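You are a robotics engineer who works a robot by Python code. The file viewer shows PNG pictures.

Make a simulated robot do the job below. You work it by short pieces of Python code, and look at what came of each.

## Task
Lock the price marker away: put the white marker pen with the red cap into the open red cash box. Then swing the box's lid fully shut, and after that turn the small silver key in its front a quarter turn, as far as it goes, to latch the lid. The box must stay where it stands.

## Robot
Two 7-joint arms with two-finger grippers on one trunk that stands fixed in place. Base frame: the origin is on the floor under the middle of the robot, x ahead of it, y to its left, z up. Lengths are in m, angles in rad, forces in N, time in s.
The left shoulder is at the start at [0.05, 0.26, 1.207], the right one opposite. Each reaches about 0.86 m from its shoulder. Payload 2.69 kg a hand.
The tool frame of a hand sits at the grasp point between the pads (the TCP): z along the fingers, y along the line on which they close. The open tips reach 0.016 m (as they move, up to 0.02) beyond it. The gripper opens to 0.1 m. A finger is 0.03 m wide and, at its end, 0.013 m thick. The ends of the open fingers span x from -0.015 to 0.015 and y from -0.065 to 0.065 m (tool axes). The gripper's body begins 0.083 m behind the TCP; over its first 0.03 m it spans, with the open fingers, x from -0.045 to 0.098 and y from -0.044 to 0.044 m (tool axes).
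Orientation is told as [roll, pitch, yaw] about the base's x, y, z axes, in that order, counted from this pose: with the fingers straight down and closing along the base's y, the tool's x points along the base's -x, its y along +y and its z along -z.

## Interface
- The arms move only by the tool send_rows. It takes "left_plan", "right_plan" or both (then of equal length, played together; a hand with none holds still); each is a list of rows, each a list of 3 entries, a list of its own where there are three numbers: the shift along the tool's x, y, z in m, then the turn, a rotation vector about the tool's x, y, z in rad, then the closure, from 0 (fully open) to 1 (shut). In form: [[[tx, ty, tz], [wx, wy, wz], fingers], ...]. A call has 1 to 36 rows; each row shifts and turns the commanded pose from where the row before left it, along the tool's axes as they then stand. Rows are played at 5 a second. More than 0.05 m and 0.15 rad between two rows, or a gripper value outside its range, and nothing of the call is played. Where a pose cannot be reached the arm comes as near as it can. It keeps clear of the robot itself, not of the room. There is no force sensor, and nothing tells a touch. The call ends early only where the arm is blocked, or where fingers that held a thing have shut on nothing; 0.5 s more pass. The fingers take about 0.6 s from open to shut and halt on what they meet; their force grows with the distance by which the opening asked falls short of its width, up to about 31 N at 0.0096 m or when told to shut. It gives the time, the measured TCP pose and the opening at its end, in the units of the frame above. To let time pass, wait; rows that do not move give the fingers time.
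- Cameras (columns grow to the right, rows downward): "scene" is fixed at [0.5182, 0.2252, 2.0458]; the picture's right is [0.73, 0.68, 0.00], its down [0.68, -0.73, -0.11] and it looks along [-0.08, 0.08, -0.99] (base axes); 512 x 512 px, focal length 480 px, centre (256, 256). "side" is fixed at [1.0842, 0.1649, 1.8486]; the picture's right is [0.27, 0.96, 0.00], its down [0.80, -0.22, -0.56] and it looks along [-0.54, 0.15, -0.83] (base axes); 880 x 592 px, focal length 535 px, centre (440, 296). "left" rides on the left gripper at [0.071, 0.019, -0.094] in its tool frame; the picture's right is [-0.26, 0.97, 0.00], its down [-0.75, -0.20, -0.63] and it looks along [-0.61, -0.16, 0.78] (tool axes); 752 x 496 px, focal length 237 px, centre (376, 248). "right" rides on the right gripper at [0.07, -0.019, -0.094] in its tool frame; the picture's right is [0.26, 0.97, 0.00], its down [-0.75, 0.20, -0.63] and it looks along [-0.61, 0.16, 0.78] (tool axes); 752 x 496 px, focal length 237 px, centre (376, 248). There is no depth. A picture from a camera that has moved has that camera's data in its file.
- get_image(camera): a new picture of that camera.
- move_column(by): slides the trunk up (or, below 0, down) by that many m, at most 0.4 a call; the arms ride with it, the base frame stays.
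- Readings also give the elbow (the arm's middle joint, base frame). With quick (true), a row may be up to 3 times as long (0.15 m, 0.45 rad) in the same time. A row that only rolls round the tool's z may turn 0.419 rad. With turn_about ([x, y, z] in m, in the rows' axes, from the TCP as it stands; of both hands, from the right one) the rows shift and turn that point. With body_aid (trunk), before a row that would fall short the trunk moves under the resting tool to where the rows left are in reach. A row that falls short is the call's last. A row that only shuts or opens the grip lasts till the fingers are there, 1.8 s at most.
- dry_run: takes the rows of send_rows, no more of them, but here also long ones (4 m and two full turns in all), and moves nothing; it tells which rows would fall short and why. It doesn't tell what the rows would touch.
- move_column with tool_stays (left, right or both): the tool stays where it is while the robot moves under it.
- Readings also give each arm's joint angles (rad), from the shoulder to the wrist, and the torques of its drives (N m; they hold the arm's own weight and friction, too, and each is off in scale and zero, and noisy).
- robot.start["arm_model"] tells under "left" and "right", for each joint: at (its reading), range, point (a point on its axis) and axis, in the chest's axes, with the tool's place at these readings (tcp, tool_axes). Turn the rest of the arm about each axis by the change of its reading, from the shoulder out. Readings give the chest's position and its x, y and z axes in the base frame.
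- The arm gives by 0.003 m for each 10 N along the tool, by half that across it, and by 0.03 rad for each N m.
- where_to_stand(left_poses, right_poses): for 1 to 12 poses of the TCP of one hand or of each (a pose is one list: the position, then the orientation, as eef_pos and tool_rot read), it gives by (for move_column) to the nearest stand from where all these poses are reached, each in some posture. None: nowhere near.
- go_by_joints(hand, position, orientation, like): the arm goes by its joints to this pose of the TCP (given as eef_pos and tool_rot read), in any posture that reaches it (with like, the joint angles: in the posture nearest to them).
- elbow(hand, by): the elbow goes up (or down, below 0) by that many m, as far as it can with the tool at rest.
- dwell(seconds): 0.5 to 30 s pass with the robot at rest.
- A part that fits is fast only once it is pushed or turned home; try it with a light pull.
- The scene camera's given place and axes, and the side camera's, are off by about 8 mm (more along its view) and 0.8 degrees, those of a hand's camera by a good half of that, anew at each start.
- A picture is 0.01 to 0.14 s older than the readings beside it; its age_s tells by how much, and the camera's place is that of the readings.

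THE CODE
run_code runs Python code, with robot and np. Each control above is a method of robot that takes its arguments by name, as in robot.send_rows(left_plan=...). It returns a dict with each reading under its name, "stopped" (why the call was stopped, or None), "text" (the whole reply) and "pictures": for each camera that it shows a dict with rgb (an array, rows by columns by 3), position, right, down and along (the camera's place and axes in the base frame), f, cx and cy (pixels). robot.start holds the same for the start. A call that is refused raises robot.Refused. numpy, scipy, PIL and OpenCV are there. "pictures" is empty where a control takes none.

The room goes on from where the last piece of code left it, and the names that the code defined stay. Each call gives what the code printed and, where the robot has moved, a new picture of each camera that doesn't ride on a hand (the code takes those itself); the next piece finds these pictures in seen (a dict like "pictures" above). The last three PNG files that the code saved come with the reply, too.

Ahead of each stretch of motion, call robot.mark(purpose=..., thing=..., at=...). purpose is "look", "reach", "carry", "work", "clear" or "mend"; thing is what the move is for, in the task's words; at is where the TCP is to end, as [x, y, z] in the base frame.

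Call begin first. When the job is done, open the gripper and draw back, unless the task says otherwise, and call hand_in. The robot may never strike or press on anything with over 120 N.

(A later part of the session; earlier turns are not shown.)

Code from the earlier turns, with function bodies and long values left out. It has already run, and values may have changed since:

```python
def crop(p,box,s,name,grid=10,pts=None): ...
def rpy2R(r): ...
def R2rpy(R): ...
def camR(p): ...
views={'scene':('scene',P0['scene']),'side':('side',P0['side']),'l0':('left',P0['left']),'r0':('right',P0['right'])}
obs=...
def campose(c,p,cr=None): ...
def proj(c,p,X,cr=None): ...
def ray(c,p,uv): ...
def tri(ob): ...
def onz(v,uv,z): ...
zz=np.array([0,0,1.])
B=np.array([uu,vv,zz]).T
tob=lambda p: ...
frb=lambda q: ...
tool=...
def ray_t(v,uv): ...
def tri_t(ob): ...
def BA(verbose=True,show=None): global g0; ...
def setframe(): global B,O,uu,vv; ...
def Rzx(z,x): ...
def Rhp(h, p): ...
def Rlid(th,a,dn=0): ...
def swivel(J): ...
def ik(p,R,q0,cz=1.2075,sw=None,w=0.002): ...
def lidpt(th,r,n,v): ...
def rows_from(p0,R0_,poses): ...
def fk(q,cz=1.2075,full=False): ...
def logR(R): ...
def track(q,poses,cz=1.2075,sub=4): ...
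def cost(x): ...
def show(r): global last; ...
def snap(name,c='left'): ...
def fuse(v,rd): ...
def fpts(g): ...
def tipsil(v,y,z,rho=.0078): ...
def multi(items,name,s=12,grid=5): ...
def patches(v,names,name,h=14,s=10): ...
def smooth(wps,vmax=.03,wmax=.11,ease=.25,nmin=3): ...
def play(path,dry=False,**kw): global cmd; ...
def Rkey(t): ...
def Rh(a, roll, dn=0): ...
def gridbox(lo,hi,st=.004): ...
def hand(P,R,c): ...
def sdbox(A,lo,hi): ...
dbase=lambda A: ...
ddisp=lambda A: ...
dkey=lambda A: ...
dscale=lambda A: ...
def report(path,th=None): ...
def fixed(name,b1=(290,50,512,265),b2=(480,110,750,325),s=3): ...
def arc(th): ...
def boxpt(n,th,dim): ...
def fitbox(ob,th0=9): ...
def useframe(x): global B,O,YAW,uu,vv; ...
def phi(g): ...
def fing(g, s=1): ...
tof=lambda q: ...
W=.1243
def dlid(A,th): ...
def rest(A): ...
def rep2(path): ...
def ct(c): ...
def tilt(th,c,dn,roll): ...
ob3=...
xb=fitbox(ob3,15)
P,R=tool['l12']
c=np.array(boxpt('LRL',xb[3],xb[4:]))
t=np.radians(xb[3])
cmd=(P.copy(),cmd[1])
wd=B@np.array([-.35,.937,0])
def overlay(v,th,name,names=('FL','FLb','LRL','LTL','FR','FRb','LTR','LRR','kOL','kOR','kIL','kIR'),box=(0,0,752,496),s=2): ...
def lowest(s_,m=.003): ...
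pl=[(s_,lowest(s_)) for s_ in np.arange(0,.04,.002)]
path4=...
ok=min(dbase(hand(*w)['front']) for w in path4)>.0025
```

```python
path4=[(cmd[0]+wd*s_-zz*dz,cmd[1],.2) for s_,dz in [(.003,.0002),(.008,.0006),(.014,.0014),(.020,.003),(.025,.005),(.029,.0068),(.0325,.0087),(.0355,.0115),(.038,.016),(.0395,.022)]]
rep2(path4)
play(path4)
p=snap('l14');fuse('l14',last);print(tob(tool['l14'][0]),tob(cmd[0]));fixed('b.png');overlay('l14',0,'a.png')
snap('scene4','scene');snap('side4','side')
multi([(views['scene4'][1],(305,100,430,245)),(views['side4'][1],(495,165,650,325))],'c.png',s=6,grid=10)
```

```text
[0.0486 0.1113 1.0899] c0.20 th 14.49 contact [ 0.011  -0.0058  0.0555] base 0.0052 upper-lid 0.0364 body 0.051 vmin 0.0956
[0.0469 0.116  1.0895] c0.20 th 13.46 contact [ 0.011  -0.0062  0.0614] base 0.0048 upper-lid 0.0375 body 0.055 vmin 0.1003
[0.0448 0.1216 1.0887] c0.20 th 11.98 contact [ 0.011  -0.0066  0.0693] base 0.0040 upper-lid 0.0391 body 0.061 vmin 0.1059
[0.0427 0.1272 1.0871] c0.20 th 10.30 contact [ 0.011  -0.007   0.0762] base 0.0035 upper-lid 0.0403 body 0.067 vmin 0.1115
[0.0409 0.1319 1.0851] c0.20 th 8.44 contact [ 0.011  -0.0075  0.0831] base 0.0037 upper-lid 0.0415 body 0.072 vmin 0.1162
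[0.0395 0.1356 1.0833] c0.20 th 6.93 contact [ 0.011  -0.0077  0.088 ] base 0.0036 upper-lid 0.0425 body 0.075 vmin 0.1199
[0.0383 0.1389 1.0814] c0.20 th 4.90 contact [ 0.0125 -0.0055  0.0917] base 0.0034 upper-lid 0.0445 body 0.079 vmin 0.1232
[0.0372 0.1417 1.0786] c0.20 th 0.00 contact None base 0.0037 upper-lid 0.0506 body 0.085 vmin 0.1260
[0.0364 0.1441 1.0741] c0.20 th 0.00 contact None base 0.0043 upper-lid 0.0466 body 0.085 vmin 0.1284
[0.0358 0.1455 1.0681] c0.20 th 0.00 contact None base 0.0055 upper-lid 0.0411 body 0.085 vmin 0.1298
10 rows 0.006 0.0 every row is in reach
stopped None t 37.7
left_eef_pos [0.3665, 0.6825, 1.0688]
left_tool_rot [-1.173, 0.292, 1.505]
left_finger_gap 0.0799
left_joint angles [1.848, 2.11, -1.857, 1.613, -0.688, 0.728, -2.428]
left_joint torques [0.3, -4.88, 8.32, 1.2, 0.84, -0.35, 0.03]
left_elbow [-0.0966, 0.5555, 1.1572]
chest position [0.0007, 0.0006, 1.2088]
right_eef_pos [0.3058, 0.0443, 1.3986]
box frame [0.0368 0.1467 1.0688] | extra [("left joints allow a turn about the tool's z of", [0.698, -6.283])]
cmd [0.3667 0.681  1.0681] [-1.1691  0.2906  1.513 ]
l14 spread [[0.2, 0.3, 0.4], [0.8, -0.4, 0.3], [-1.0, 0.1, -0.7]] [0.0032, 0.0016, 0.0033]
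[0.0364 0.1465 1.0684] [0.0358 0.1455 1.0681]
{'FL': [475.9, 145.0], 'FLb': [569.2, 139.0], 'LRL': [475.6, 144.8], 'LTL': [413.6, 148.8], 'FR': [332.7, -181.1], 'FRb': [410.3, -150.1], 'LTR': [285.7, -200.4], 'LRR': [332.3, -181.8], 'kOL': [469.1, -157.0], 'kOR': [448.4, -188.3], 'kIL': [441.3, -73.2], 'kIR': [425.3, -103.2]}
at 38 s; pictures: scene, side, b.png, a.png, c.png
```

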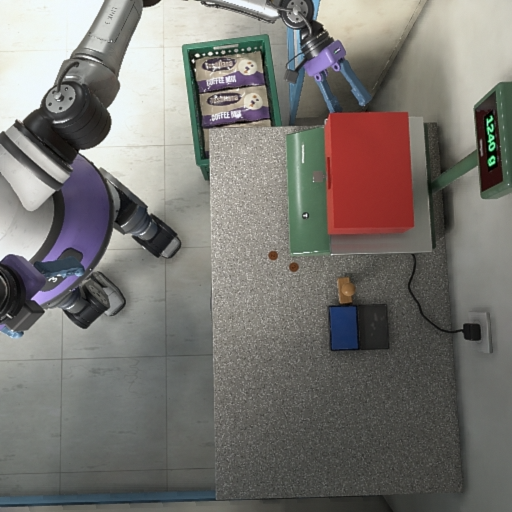

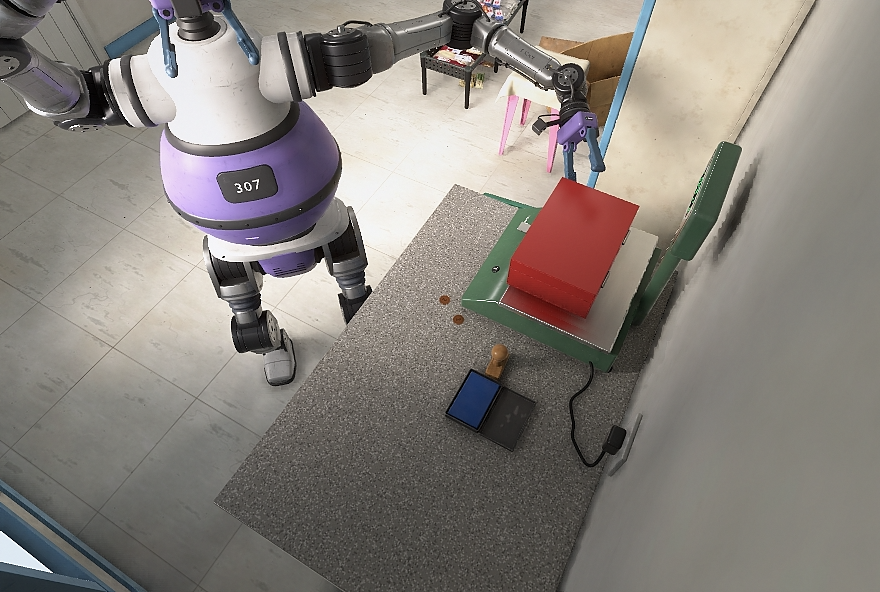

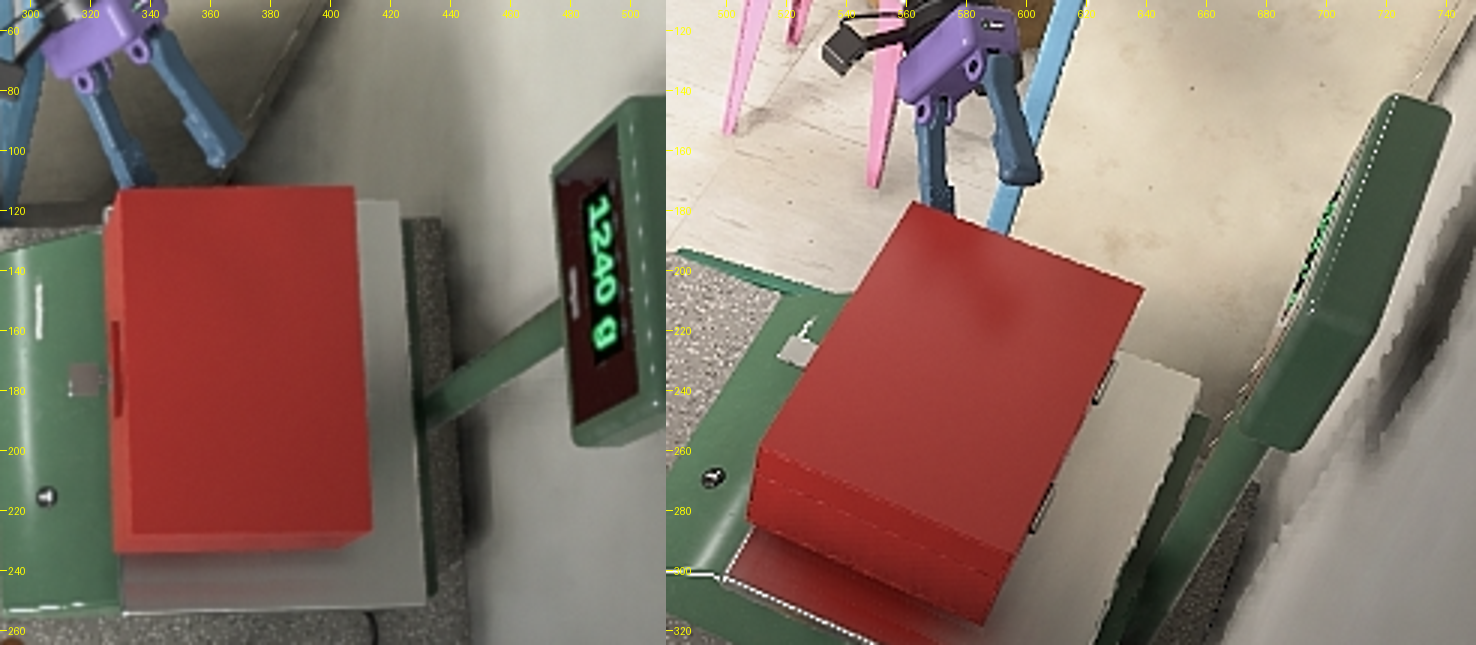

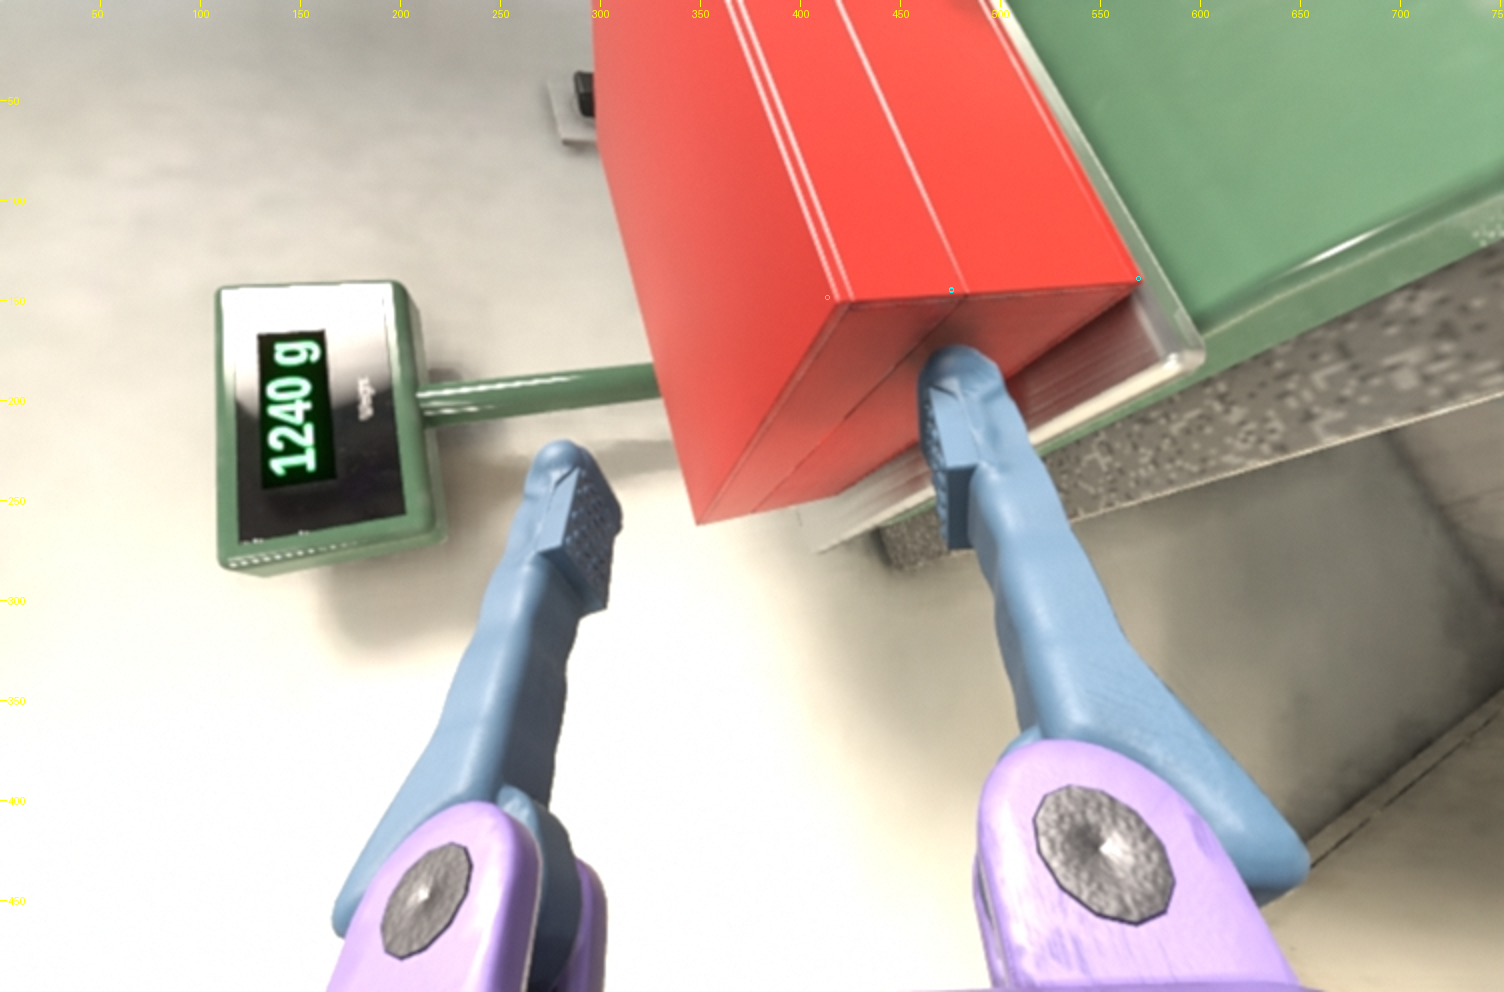

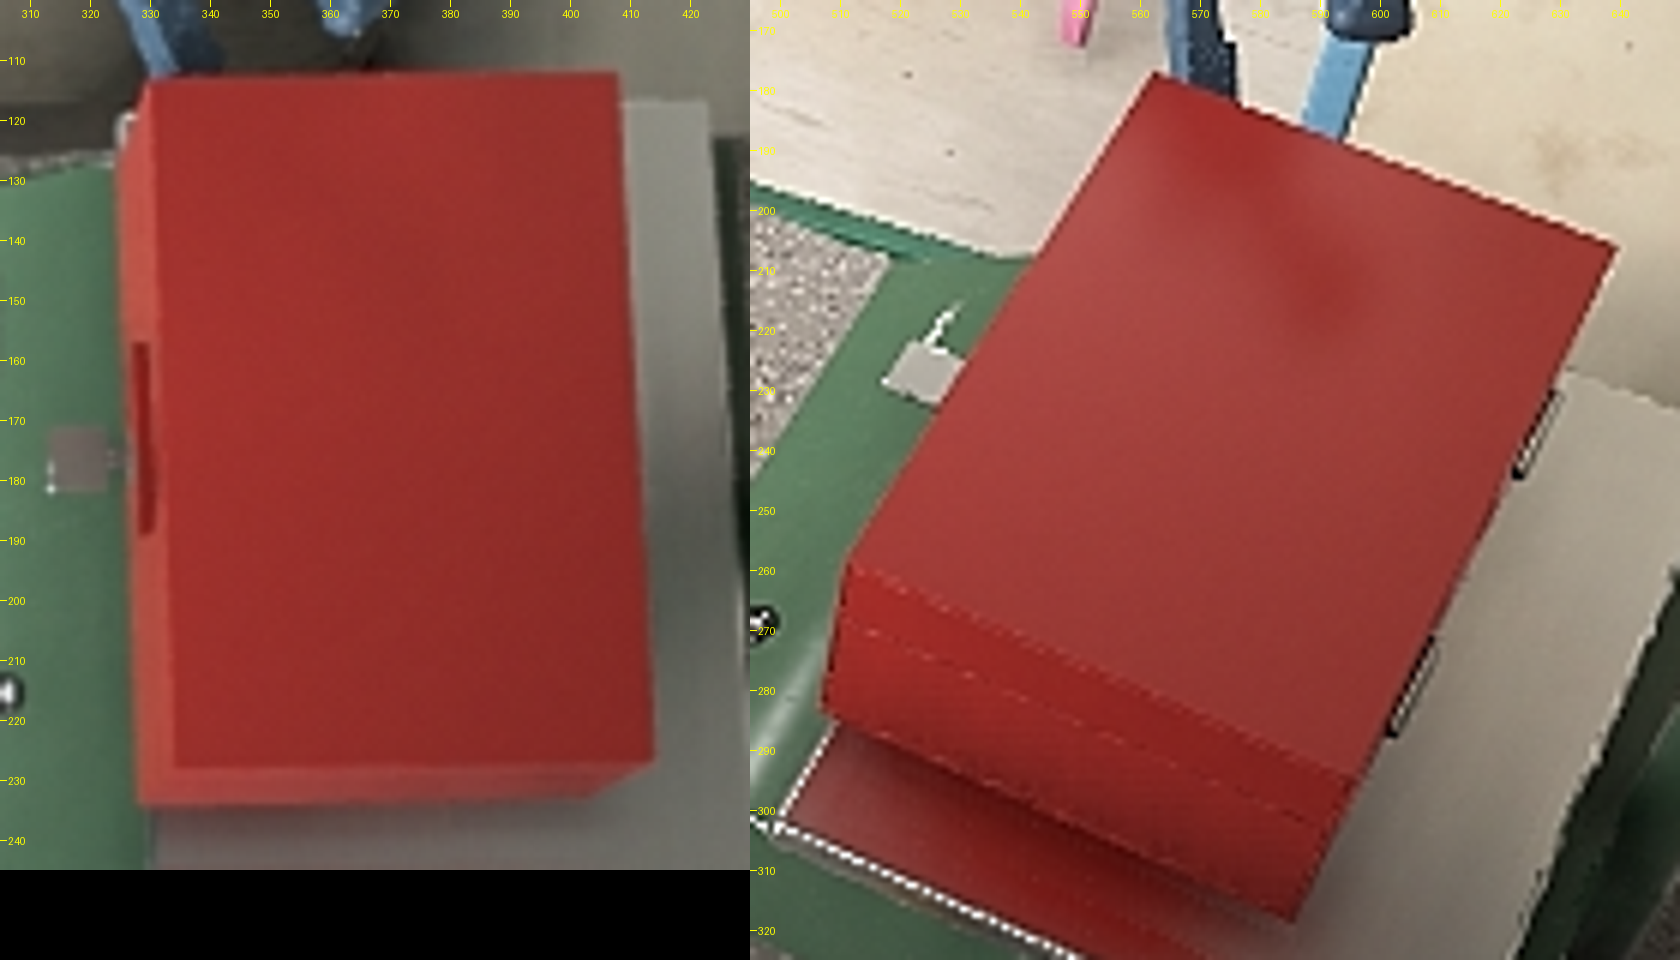

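```python
ob4=dict(l14=dict(LTL=(417.5,151),FL=(483,146.5),FLb=(572.5,140.5),LBL=(348,262.5)),
scene4=dict(LTL=(329.8,113.4),LBL=(408,111.7),LBR=(414.3,226.7),LTR=(334,228.2),FRb=(328,234.5),BRb=(403.5,232.6),kOL=(313,171),kOR=(313,182),kIL=(322.6,171),kIR=(323,181.7)),
side4=dict(LTL=(562.2,176.7),LBL=(639.8,205.8),LBR=(597.3,294.5),LTR=(511.2,258),FRb=(506.7,283.5),BRb=(586,318.7),kOL=(521.3,221.3),kOR=(516.7,229)))
xb=fitbox(ob4,0);useframe(xb)
ob0={v:{n:obs[n][v] for n in ('FL','FR','FRb','FLb','BRb','LRL','LRR','LTL','LTR','kOL','kOR','kIL','kIR') if v in obs[n]} for v in ('scene','side','l0','l6')}
x0b=fitbox(ob0,105)
cmd=(tool['l14'][0].copy(),cmd[1])
A=hand(*cmd,.2)['front'];cp=A[A[:,1].argmin()];print('tip',cp)
back=np.r_[x0b[:2]-xb[:2],0];print(back)
uc=.083+W*back[0]/back[1];print(uc)
a=np.array([uc-cp[0],W-cp[1],-.008])
ws=[a*[.25,0,.3],a*[.62,.0,.7],a*[.9,.3,1],a,a+back*.3,a+back*.65,a+back*.92,a+back*1.08]
path5=[(cmd[0]+B@w,cmd[1],.2) for w in ws];report(path5,0);play(path5,dry=True)
```

```text
du,dv,yaw,th,dims [-0.0041  0.0124 -0.0038  0.2521  0.1243  0.0289  1.0279  0.9742  0.169 ] rms 0.6739873583424061
du,dv,yaw,th,dims [ -0.0001  -0.0004   0.0021 105.2595   0.1242   0.0277   1.0278   0.9752   0.1696] rms 0.7232451921469941
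tip [0.0165 0.1293 1.0251]
[ 0.004  -0.0128  0.    ]
0.043805866934002756
[0.044 0.145 1.066] c0.20 base 0.0050 disp 0.132 key 0.119 scale 0.035 lid {'front': 0.0064, 'rear': 0.0388, 'body': 0.0787}
[0.054 0.145 1.063] c0.20 base 0.0050 disp 0.129 key 0.121 scale 0.032 lid {'front': 0.0081, 'rear': 0.0357, 'body': 0.0717}
[0.062 0.143 1.06 ] c0.20 base 0.0035 disp 0.129 key 0.121 scale 0.030 lid {'front': 0.0086, 'rear': 0.033, 'body': 0.0657}
[0.065 0.14  1.06 ] c0.20 base 0.0000 disp 0.132 key 0.119 scale 0.030 lid {'front': 0.0063, 'rear': 0.0323, 'body': 0.0616}
[0.066 0.136 1.06 ] c0.20 base -0.0038 disp 0.135 key 0.116 scale 0.030 lid {'front': 0.0042, 'rear': 0.0318, 'body': 0.0582}
[0.067 0.132 1.06 ] c0.20 base -0.0083 disp 0.139 key 0.112 scale 0.030 lid {'front': 0.0018, 'rear': 0.0317, 'body': 0.054}
[0.068 0.128 1.06 ] c0.20 base -0.0117 disp 0.142 key 0.109 scale 0.030 lid {'front': 0.0002, 'rear': 0.0317, 'body': 0.0507}
[0.069 0.126 1.06 ] c0.20 base -0.0136 disp 0.144 key 0.108 scale 0.030 lid {'front': -0.0008, 'rear': 0.0317, 'body': 0.0488}
8 rows 0.011 0.0 every row is in reach
at 38 s; pictures: scene, side
```

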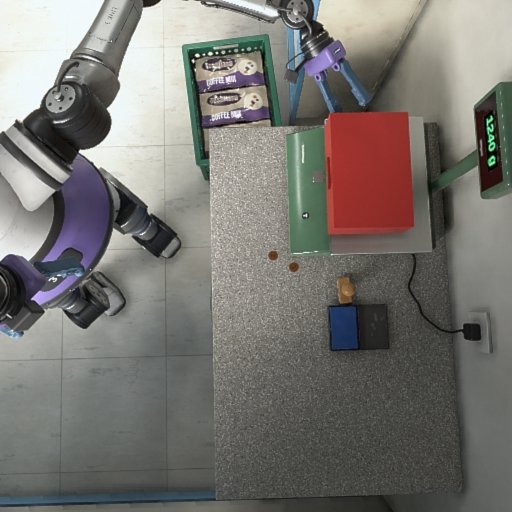

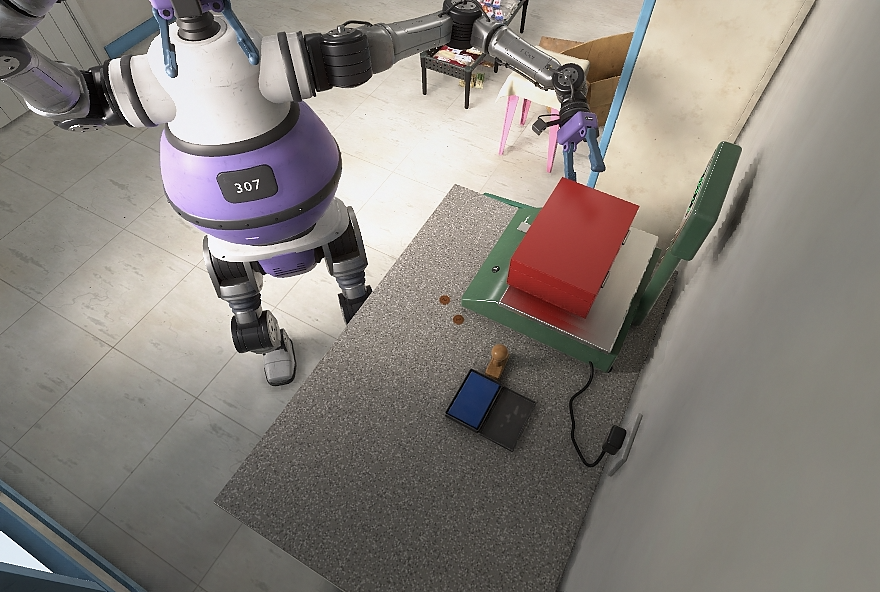

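```python
a=np.array([uc-.004-cp[0],W-cp[1],-.008])
ws=[a*[.25,0,.3],a*[.62,.0,.7],a*[.9,.3,1],a,a+back*.3,a+back*.65,a+back*.92,a+back*1.08]
path5=[(cmd[0]+B@w,cmd[1],.2) for w in ws]
robot.mark(purpose='mend',thing='red cash box',at=[float(a) for a in path5[-1][0]])
play(path5)
p=snap('l15');fuse('l15',last);crop(p,(300,100,650,320),4,'a.png',grid=10)
snap('scene5','scene');snap('side5','side')
multi([(views['scene5'][1],(305,100,430,260)),(views['side5'][1],(495,165,650,330))],'c.png',s=6,grid=10)
```

```text
8 rows 0.009 0.0 every row is in reach
stopped None t 39.6
left_eef_pos [0.3981, 0.6875, 1.0603]
left_tool_rot [-1.165, 0.291, 1.507]
left_finger_gap 0.0799
left_joint angles [1.878, 2.014, -1.916, 1.538, -0.66, 0.693, -2.445]
left_joint torques [0.76, -7.64, 8.43, 2.48, 0.96, -0.28, 0.14]
left_elbow [-0.0679, 0.5632, 1.1642]
chest position [0.0005, 0.0005, 1.2088]
right_eef_pos [0.3039, 0.045, 1.3989]
box frame [0.0637 0.1264 1.0603] | extra [("left joints allow a turn about the tool's z of", [0.698, -6.283])]
cmd [0.3992 0.6882 1.0604] [-1.1691  0.2906  1.513 ]
l15 spread [[-0.3, 0.4, -0.8], [0.8, 0.5, 1.4], [-0.5, -0.9, -0.5]] [0.0023, 0.0019, 0.0012]
at 40 s; pictures: scene, side, a.png, c.png
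```

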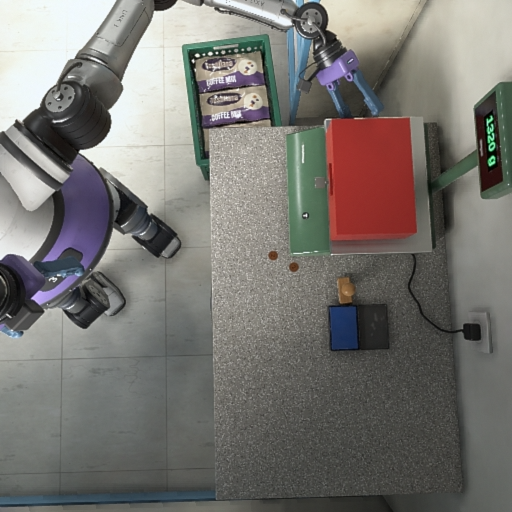

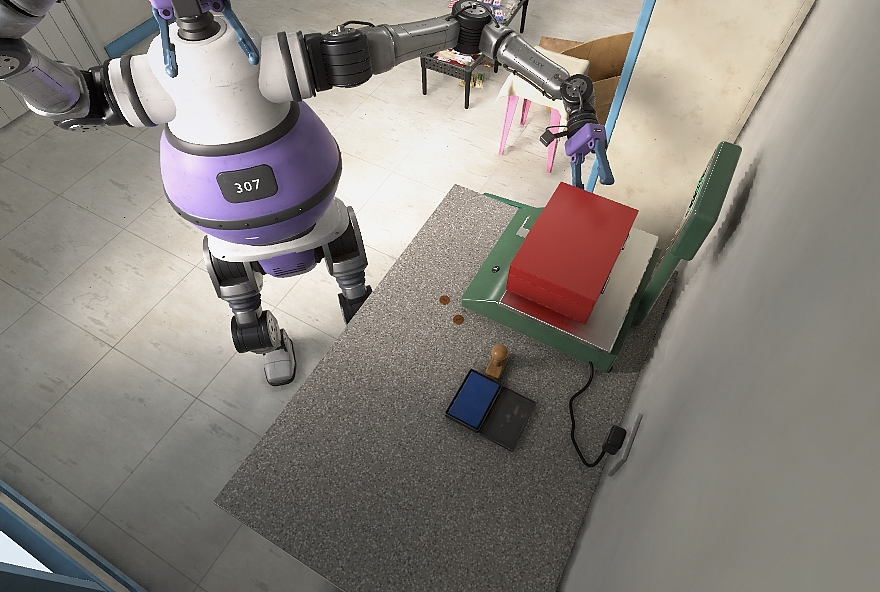

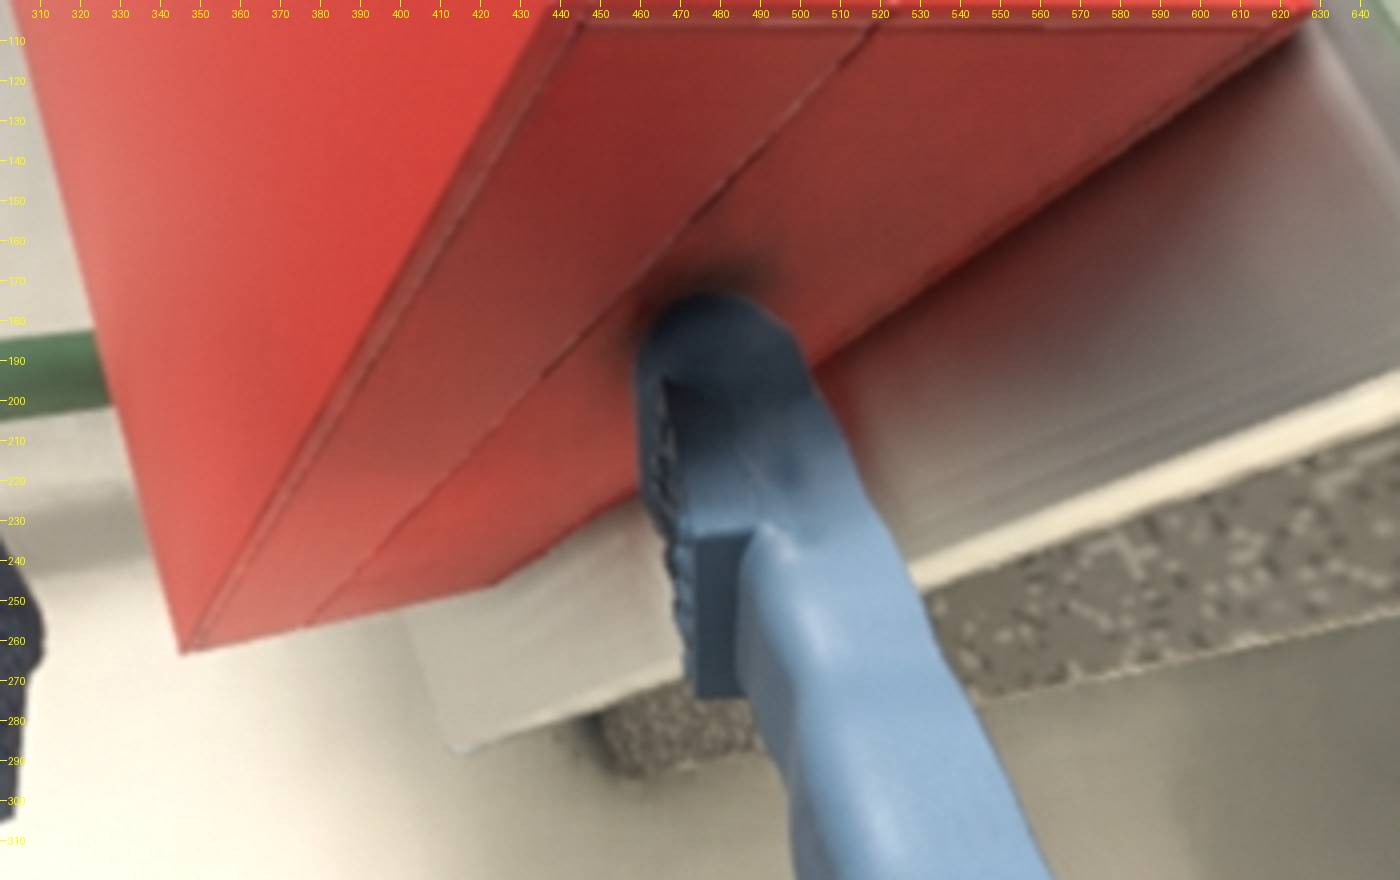

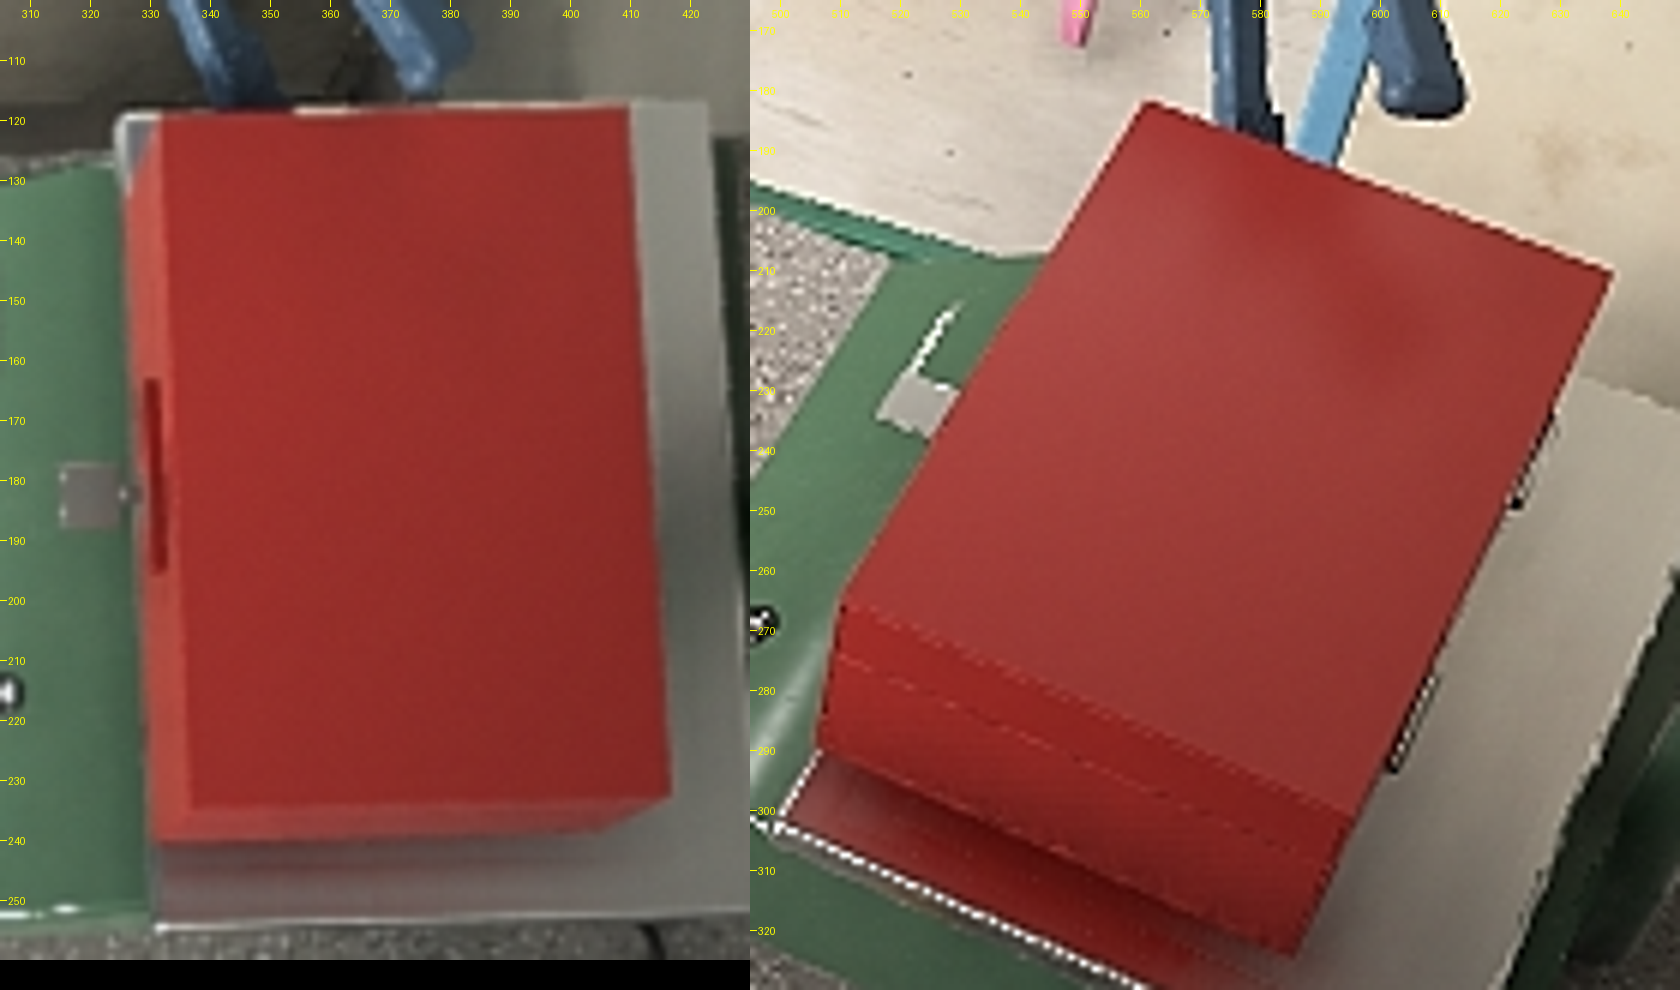

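```python
ob5=dict(l15=dict(LBL=(344.7,263.7)),
scene5=dict(LTL=(331.6,119),LBL=(409.8,117.4),LBR=(417,232.7),LTR=(336.5,234.7),FRb=(330.3,240.3),BRb=(405.3,238.3),kOL=(315,177),kOR=(315.2,188),kIL=(324.4,177),kIR=(324.8,187.7)),
side5=dict(LTL=(560.7,181.5),LBL=(639,210.2),LBR=(596.3,301),LTR=(510.2,264.5),FRb=(506,289),BRb=(585.7,324.3),kOR=(515.8,234.2)))
xb=fitbox(ob5,0);useframe(xb)
ZK=1.0065;q=tob(cmd[0]);print(q)
wps=[(*cmd,.2),(frb([q[0]-.018,q[1]+.014,1.062]),Rh(36,18,21),.25),(frb([-.025,.150,1.055]),Rh(45,15,17),.45),(frb([-.062,.085,1.03]),Rh(65,9,10),.62),(frb([-.070,.02,1.012]),Rh(84,2,2),.68),(frb([-.064,0,ZK]),Rkey(0),.7)]
path6=smooth(wps,vmax=[.014,.024,.024,.02,.012],wmax=.1);report(path6,0)
rest_=[(frb([-.0315,0,ZK]),Rkey(0),.7),(frb([-.0315,0,ZK]),Rkey(93),1),(frb([-.085,0,ZK+.02]),Rkey(90),.7)]
play(path6+rest_,dry=True)
for o in track(np.array(last['left_joint angles']),path6+rest_,1.208,sub=6):
    J=fk(o[0],1.208,True)[2];print(np.round(o[0],2),round(o[1],3),round(o[2],3),np.round(J[3],2),np.round(tob(J[5]),2))
```

```text
du,dv,yaw,th,dims [ 0.     -0.0015 -0.003  -0.1706  0.1241  0.0288  1.0284  0.9756  0.1692] rms 0.6246174827581131
[0.0609 0.14   1.0604]
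[0.058 0.143 1.061] c0.21 base 0.0027 disp 0.131 key 0.120 scale 0.031 lid {'front': 0.0073, 'rear': 0.0332, 'body': 0.0677}
[0.05  0.149 1.062] c0.23 base 0.0079 disp 0.128 key 0.123 scale 0.032 lid {'front': 0.0104, 'rear': 0.0351, 'body': 0.0759}
[0.037 0.156 1.062] c0.27 base 0.0144 disp 0.125 key 0.127 scale 0.034 lid {'front': 0.0156, 'rear': 0.0372, 'body': 0.0876}
[0.013 0.16  1.06 ] c0.34 base 0.0162 disp 0.138 key 0.128 scale 0.034 lid {'front': 0.017, 'rear': 0.0351, 'body': 0.102}
[-0.014  0.156  1.057] c0.41 base 0.0241 disp 0.166 key 0.123 scale 0.037 lid {'front': 0.0248, 'rear': 0.029, 'body': 0.114}
[-0.03   0.145  1.053] c0.47 base 0.0265 disp 0.202 key 0.110 scale 0.042 lid {'front': 0.0284, 'rear': 0.0212, 'body': 0.116}
[-0.041  0.128  1.047] c0.51 base 0.0305 disp 0.244 key 0.094 scale 0.041 lid {'front': 0.0333, 'rear': 0.0157, 'body': 0.1142}
[-0.051  0.109  1.039] c0.56 base 0.0382 disp 0.284 key 0.076 scale 0.035 lid {'front': 0.0426, 'rear': 0.0216, 'body': 0.1141}
[-0.06   0.091  1.032] c0.60 base 0.0399 disp 0.299 key 0.060 scale 0.031 lid {'front': 0.0503, 'rear': 0.0307, 'body': 0.1173}
[-0.066  0.074  1.027] c0.63 base 0.0437 disp 0.308 key 0.047 scale 0.027 lid {'front': 0.0561, 'rear': 0.0383, 'body': 0.124}
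[-0.069  0.056  1.021] c0.65 base 0.0468 disp 0.315 key 0.034 scale 0.024 lid {'front': 0.0568, 'rear': 0.0424, 'body': 0.1326}
[-0.071  0.038  1.017] c0.66 base 0.0487 disp 0.320 key 0.025 scale 0.022 lid {'front': 0.0564, 'rear': 0.04, 'body': 0.1406}
[-0.07   0.022  1.013] c0.68 base 0.0491 disp 0.323 key 0.021 scale 0.019 lid {'front': 0.0566, 'rear': 0.0401, 'body': 0.1419}
[-0.068  0.01   1.009] c0.69 base 0.0475 disp 0.324 key 0.020 scale 0.015 lid {'front': 0.0563, 'rear': 0.0388, 'body': 0.1405}
[-0.066  0.003  1.007] c0.70 base 0.0456 disp 0.323 key 0.019 scale 0.013 lid {'front': 0.0554, 'rear': 0.037, 'body': 0.1393}
[-0.064 -0.     1.006] c0.70 base 0.0442 disp 0.322 key 0.018 scale 0.013 lid {'front': 0.0546, 'rear': 0.0357, 'body': 0.1385}
19 rows 0.057 1.623 every row is in reach
[ 1.88  2.03 -1.92  1.55 -0.66  0.68 -2.45] 0.0 0.0 [-0.07  0.56  1.16] [-0.05  0.3   1.14]
[ 1.87  2.06 -1.91  1.57 -0.66  0.68 -2.45] 0.0 0.0 [-0.08  0.56  1.16] [-0.06  0.3   1.14]
[ 1.87  2.12 -1.9   1.63 -0.67  0.66 -2.45] 0.0 0.0 [-0.1   0.55  1.16] [-0.08  0.31  1.13]
[ 1.84  2.21 -1.89  1.75 -0.7   0.57 -2.43] 0.0 0.0 [-0.12  0.54  1.15] [-0.11  0.31  1.13]
[ 1.81  2.3  -1.9   1.89 -0.73  0.46 -2.42] 0.0 0.0 [-0.15  0.52  1.15] [-0.15  0.3   1.12]
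[ 1.77  2.35 -1.93  2.01 -0.77  0.3  -2.4 ] 0.0 0.0 [-0.16  0.51  1.16] [-0.17  0.28  1.11]
[ 1.69  2.34 -1.97  2.12 -0.81  0.05 -2.37] 0.0 0.0 [-0.16  0.51  1.18] [-0.2   0.25  1.1 ]
[ 1.58  2.29 -2.02  2.22 -0.8  -0.23 -2.38] 0.0 0.0 [-0.15  0.52  1.2 ] [-0.22  0.22  1.08]
[ 1.54  2.21 -2.09  2.3  -0.74 -0.5  -2.46] 0.0 0.0 [-0.13  0.53  1.2 ] [-0.24  0.18  1.07]
[ 1.55  2.12 -2.17  2.35 -0.71 -0.75 -2.54] 0.0 0.0 [-0.11  0.55  1.2 ] [-0.25  0.15  1.06]
[ 1.59  1.99 -2.27  2.38 -0.68 -1.01 -2.59] 0.0 0.0 [-0.07  0.57  1.19] [-0.26  0.11  1.05]
[ 1.64  1.82 -2.38  2.38 -0.65 -1.29 -2.61] 0.0 0.0 [-0.02  0.58  1.19] [-0.27  0.08  1.03]
[ 1.66  1.62 -2.45  2.35 -0.59 -1.55 -2.58] 0.0 0.0 [0.05 0.59 1.19] [-0.27  0.05  1.02]
[ 1.65  1.48 -2.46  2.32 -0.51 -1.71 -2.54] 0.0 0.0 [0.09 0.59 1.2 ] [-0.27  0.02  1.01]
[ 1.63  1.39 -2.45  2.29 -0.45 -1.79 -2.53] 0.0 0.0 [0.12 0.58 1.2 ] [-0.27  0.01  1.01]
[ 1.62  1.36 -2.44  2.28 -0.42 -1.83 -2.52] 0.0 0.0 [0.13 0.58 1.2 ] [-0.27 -0.    1.01]
[ 1.65  1.38 -2.42  2.19 -0.4  -1.72 -2.52] 0.0 0.0 [0.13 0.58 1.2 ] [-0.24 -0.    1.01]
[ 1.49  1.4  -2.24  2.19 -0.42 -1.7  -0.93] 0.0 0.0 [0.12 0.58 1.19] [-0.24  0.    1.01]
[ 1.48  1.42 -2.26  2.37 -0.46 -1.86 -1.05] 0.0 0.0 [0.11 0.58 1.19] [-0.29  0.    1.03]
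at 40 s; pictures: scene, side
```

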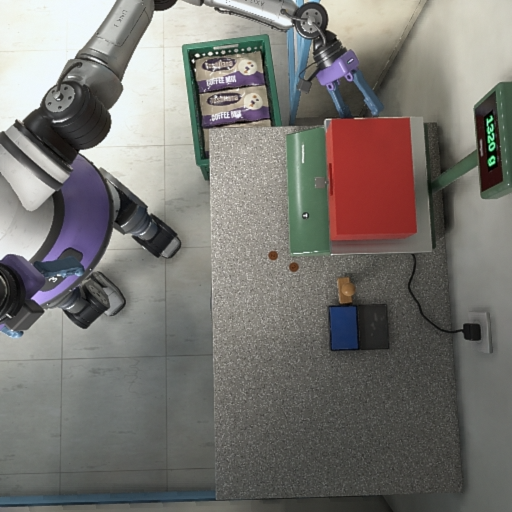

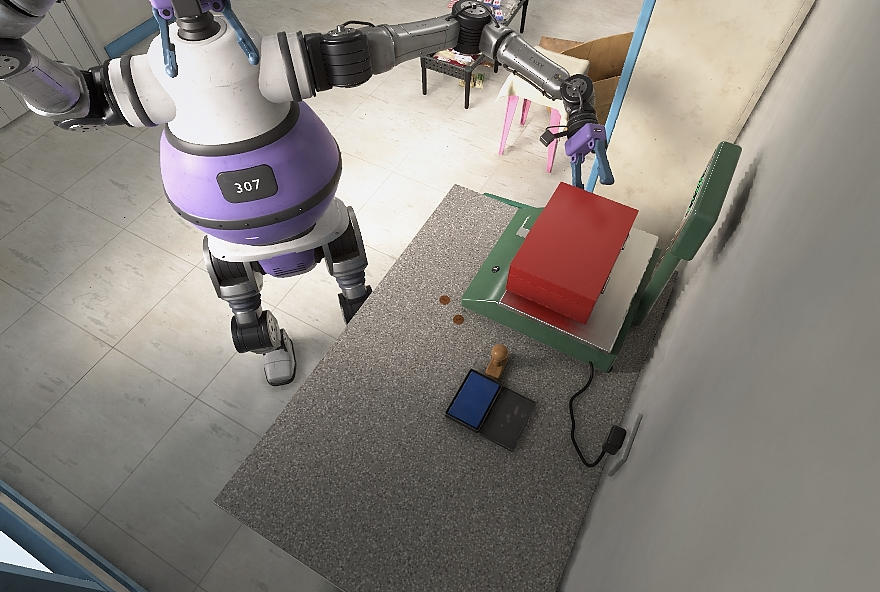

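```python
wps[2]=(frb([-.033,.152,1.055]),Rh(45,15,17),.48)
path6=smooth(wps,vmax=[.014,.024,.024,.02,.012],wmax=.09)
robot.mark(purpose='reach',thing='small silver key',at=[float(a) for a in frb([-.0315,0,ZK])])
play(path6+rest_,dry=True)
play(path6)
p=snap('l16');fuse('l16',last);print(tob(tool['l16'][0]),tob(cmd[0]),logR(cmd[1].T@tool['l16'][1]));fixed('b.png',(230,80,512,290),(400,130,680,340));overlay('l16',0,'a.png')
```

```text
20 rows 0.057 1.623 every row is in reach
17 rows 0.028 0.088 every row is in reach
stopped None t 43.5
left_eef_pos [0.4082, 0.5004, 1.0085]
left_tool_rot [-1.572, 0.0, 2.345]
left_finger_gap 0.0322
left_joint angles [1.33, 1.415, -2.112, 2.29, -0.471, -1.792, -2.597]
left_joint torques [6.92, 2.78, 5.38, 2.89, -0.73, -0.4, 0.04]
left_elbow [0.1117, 0.5842, 1.1792]
chest position [-0.0003, -0.0003, 1.2059]
right_eef_pos [0.3042, 0.0449, 1.3989]
box frame [-0.0647  0.      1.0085] | extra [("left joints allow a turn about the tool's z of", [0.349, -5.585])]
cmd [0.4087 0.5009 1.0065] [-1.5708 -0.      2.3505]
l16 spread [[0.5, 0.6, 0.1], [0.5, -0.6, -0.3], [-1.0, -0.0, 0.2]] [0.0026, 0.0013, 0.0024]
[-0.0655  0.      1.0084] [-0.064  -0.      1.0065] [ 0.0008  0.0045 -0.0006]
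{'FL': [389.1, 302.5], 'FLb': [441.9, 293.8], 'LRL': [388.8, 303.1], 'LTL': [361.5, 307.6], 'FR': [245.2, -99.5], 'FRb': [379.2, -165.6], 'LTR': [180.6, -68.9], 'LRR': [243.8, -100.1], 'kOL': [382.1, 228.7], 'kOR': [371.4, 192.6], 'kIL': [381.5, 210.7], 'kIR': [372.0, 177.0]}
at 43 s; pictures: scene, side, b.png, a.png
```

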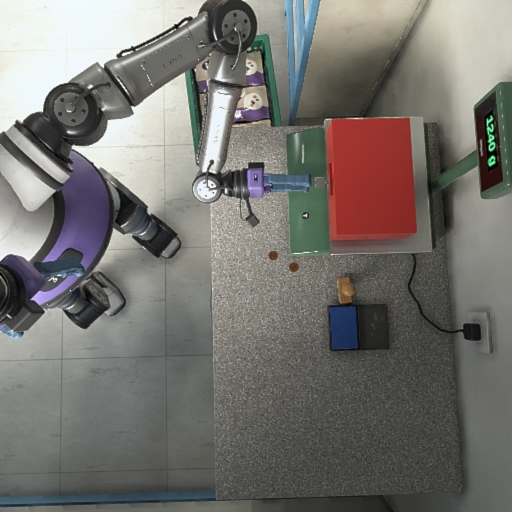

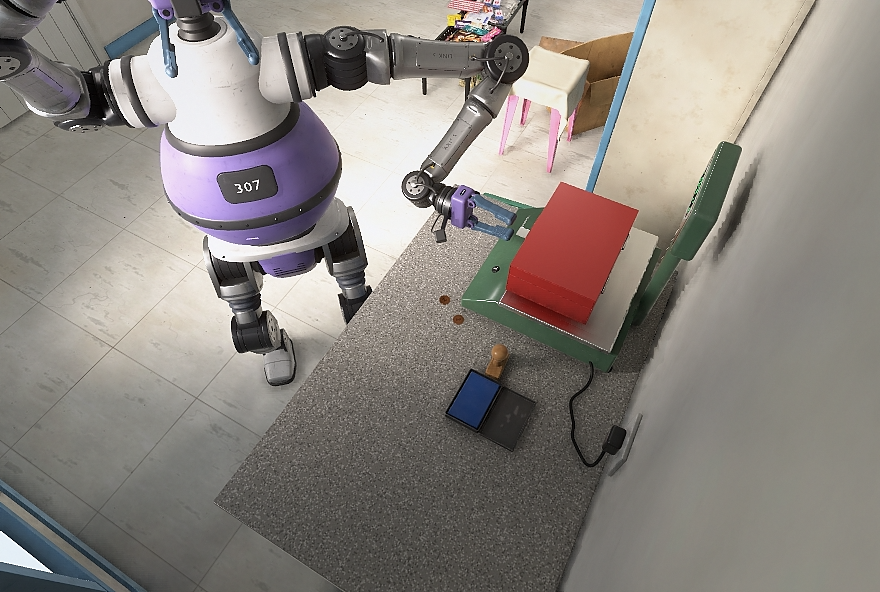

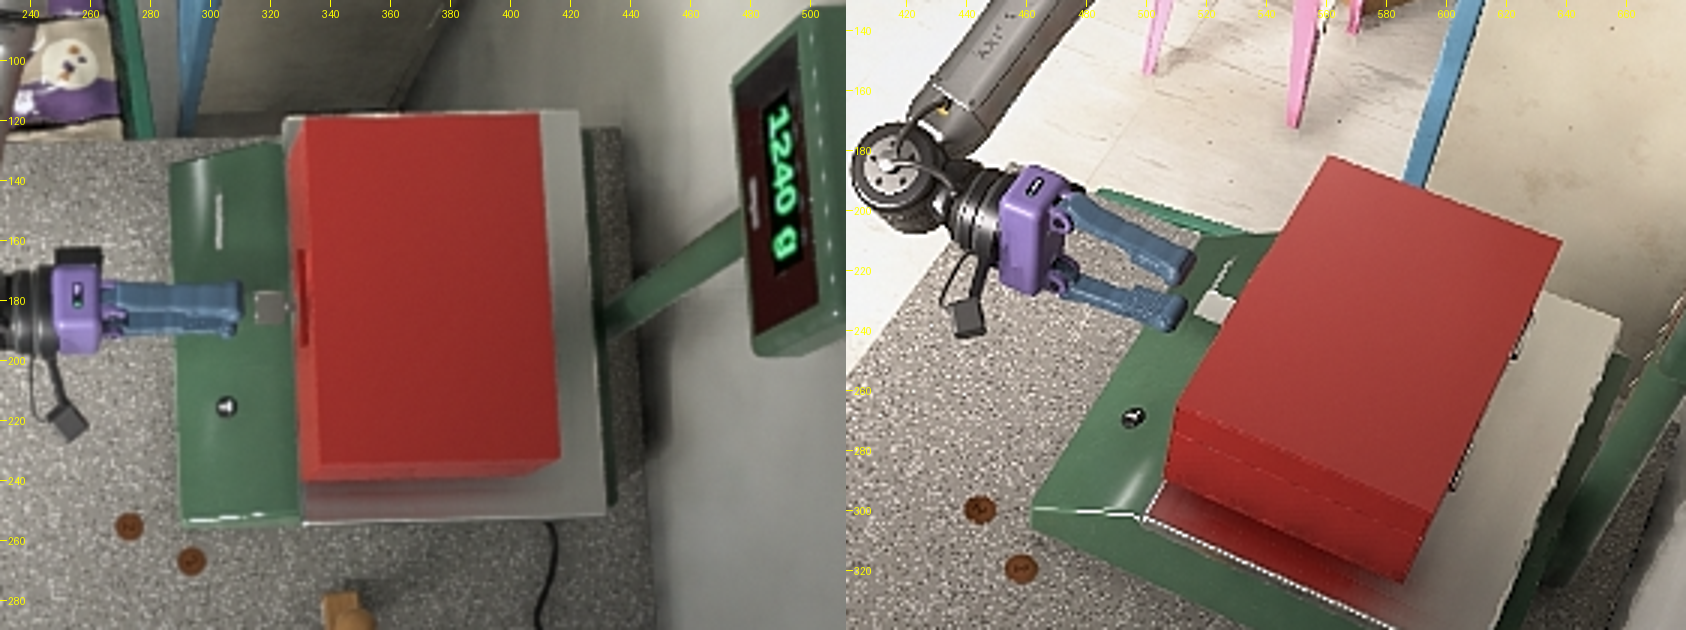

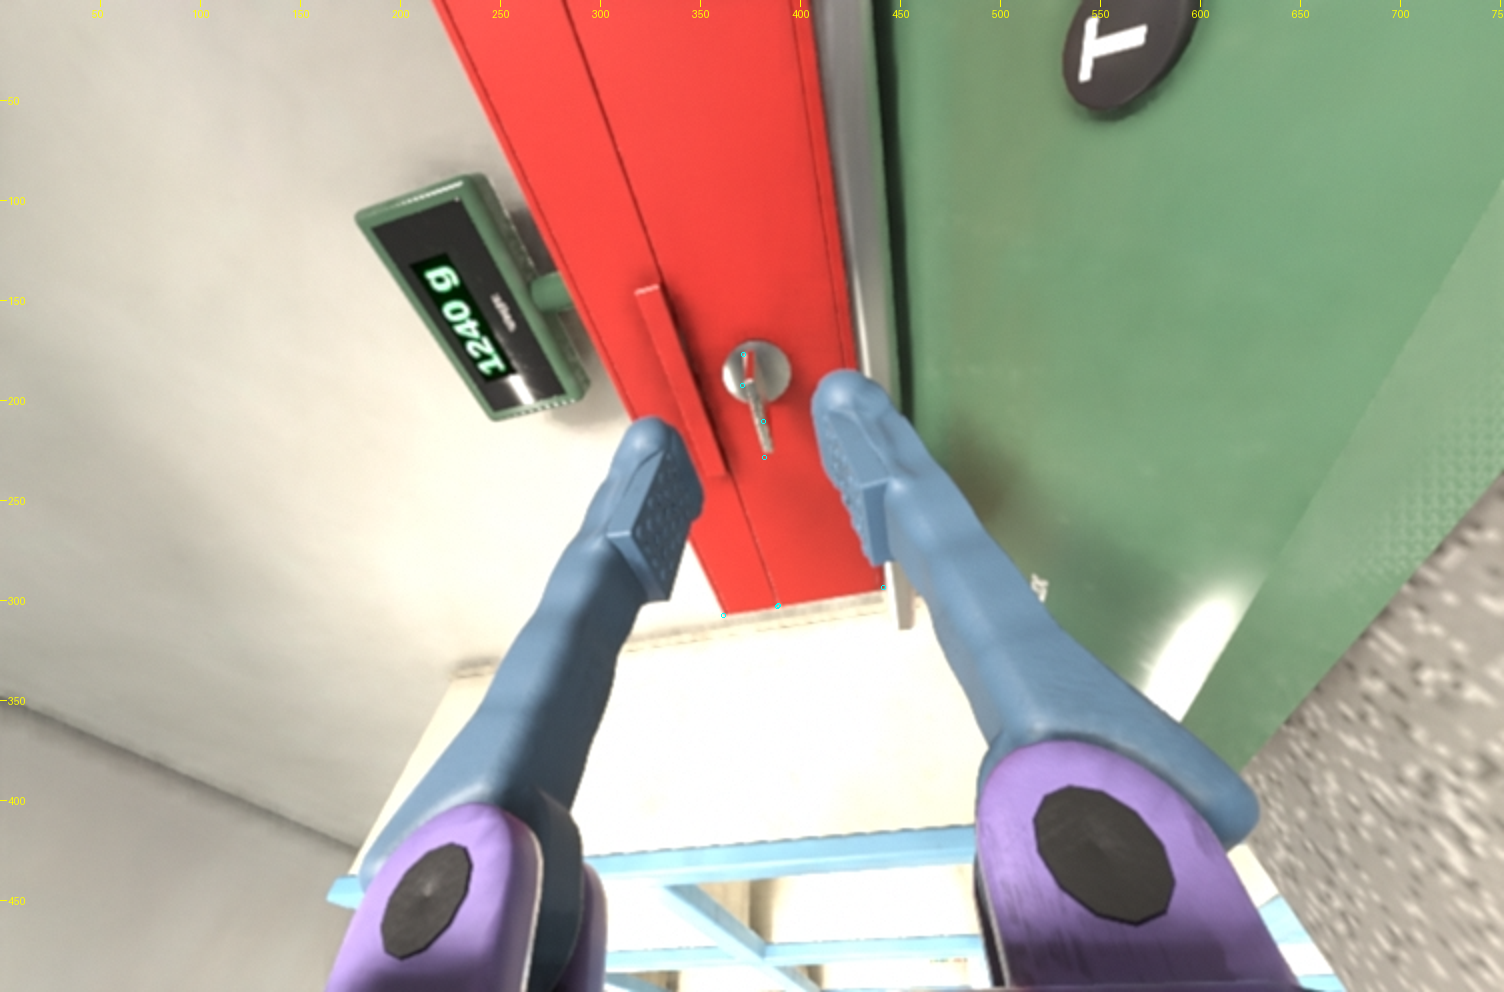

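```python
snap('scene6','scene')
multi([(p,(350,160,405,235)),(views['scene6'][1],(280,160,340,205),[proj(*views['scene6'],frb([u,v,1.008])) for u in(-.0355,-.014) for v in(-.012,0,.012)])],'a.png',s=13)
def onu(v,uv,u):
    o,d=ray(*views[v],uv);o=tob(o);d=d@B;return o+d*(u-o[0])/d[0]
for uv,u in [((378,186),-.002),((384.2,226),-.0355),((374,190),-.0355),((374.7,175),-.014)]: print(uv,onu('l16',uv,u))
tool['scene6']=tool['l16']
multi([(views['scene6'][1],(280,160,340,205),tipsil('scene6',.0241,.0196))],'b.png',s=16)
```

```text
(378, 186) [-0.002  -0.0004  1.0079]
(384.2, 226) [-0.0355  0.0105  1.007 ]
(374, 190) [-0.0355 -0.0131  1.007 ]
(374.7, 175) [-0.014  -0.0128  1.0068]
at 43 s; pictures: a.png, b.png
```

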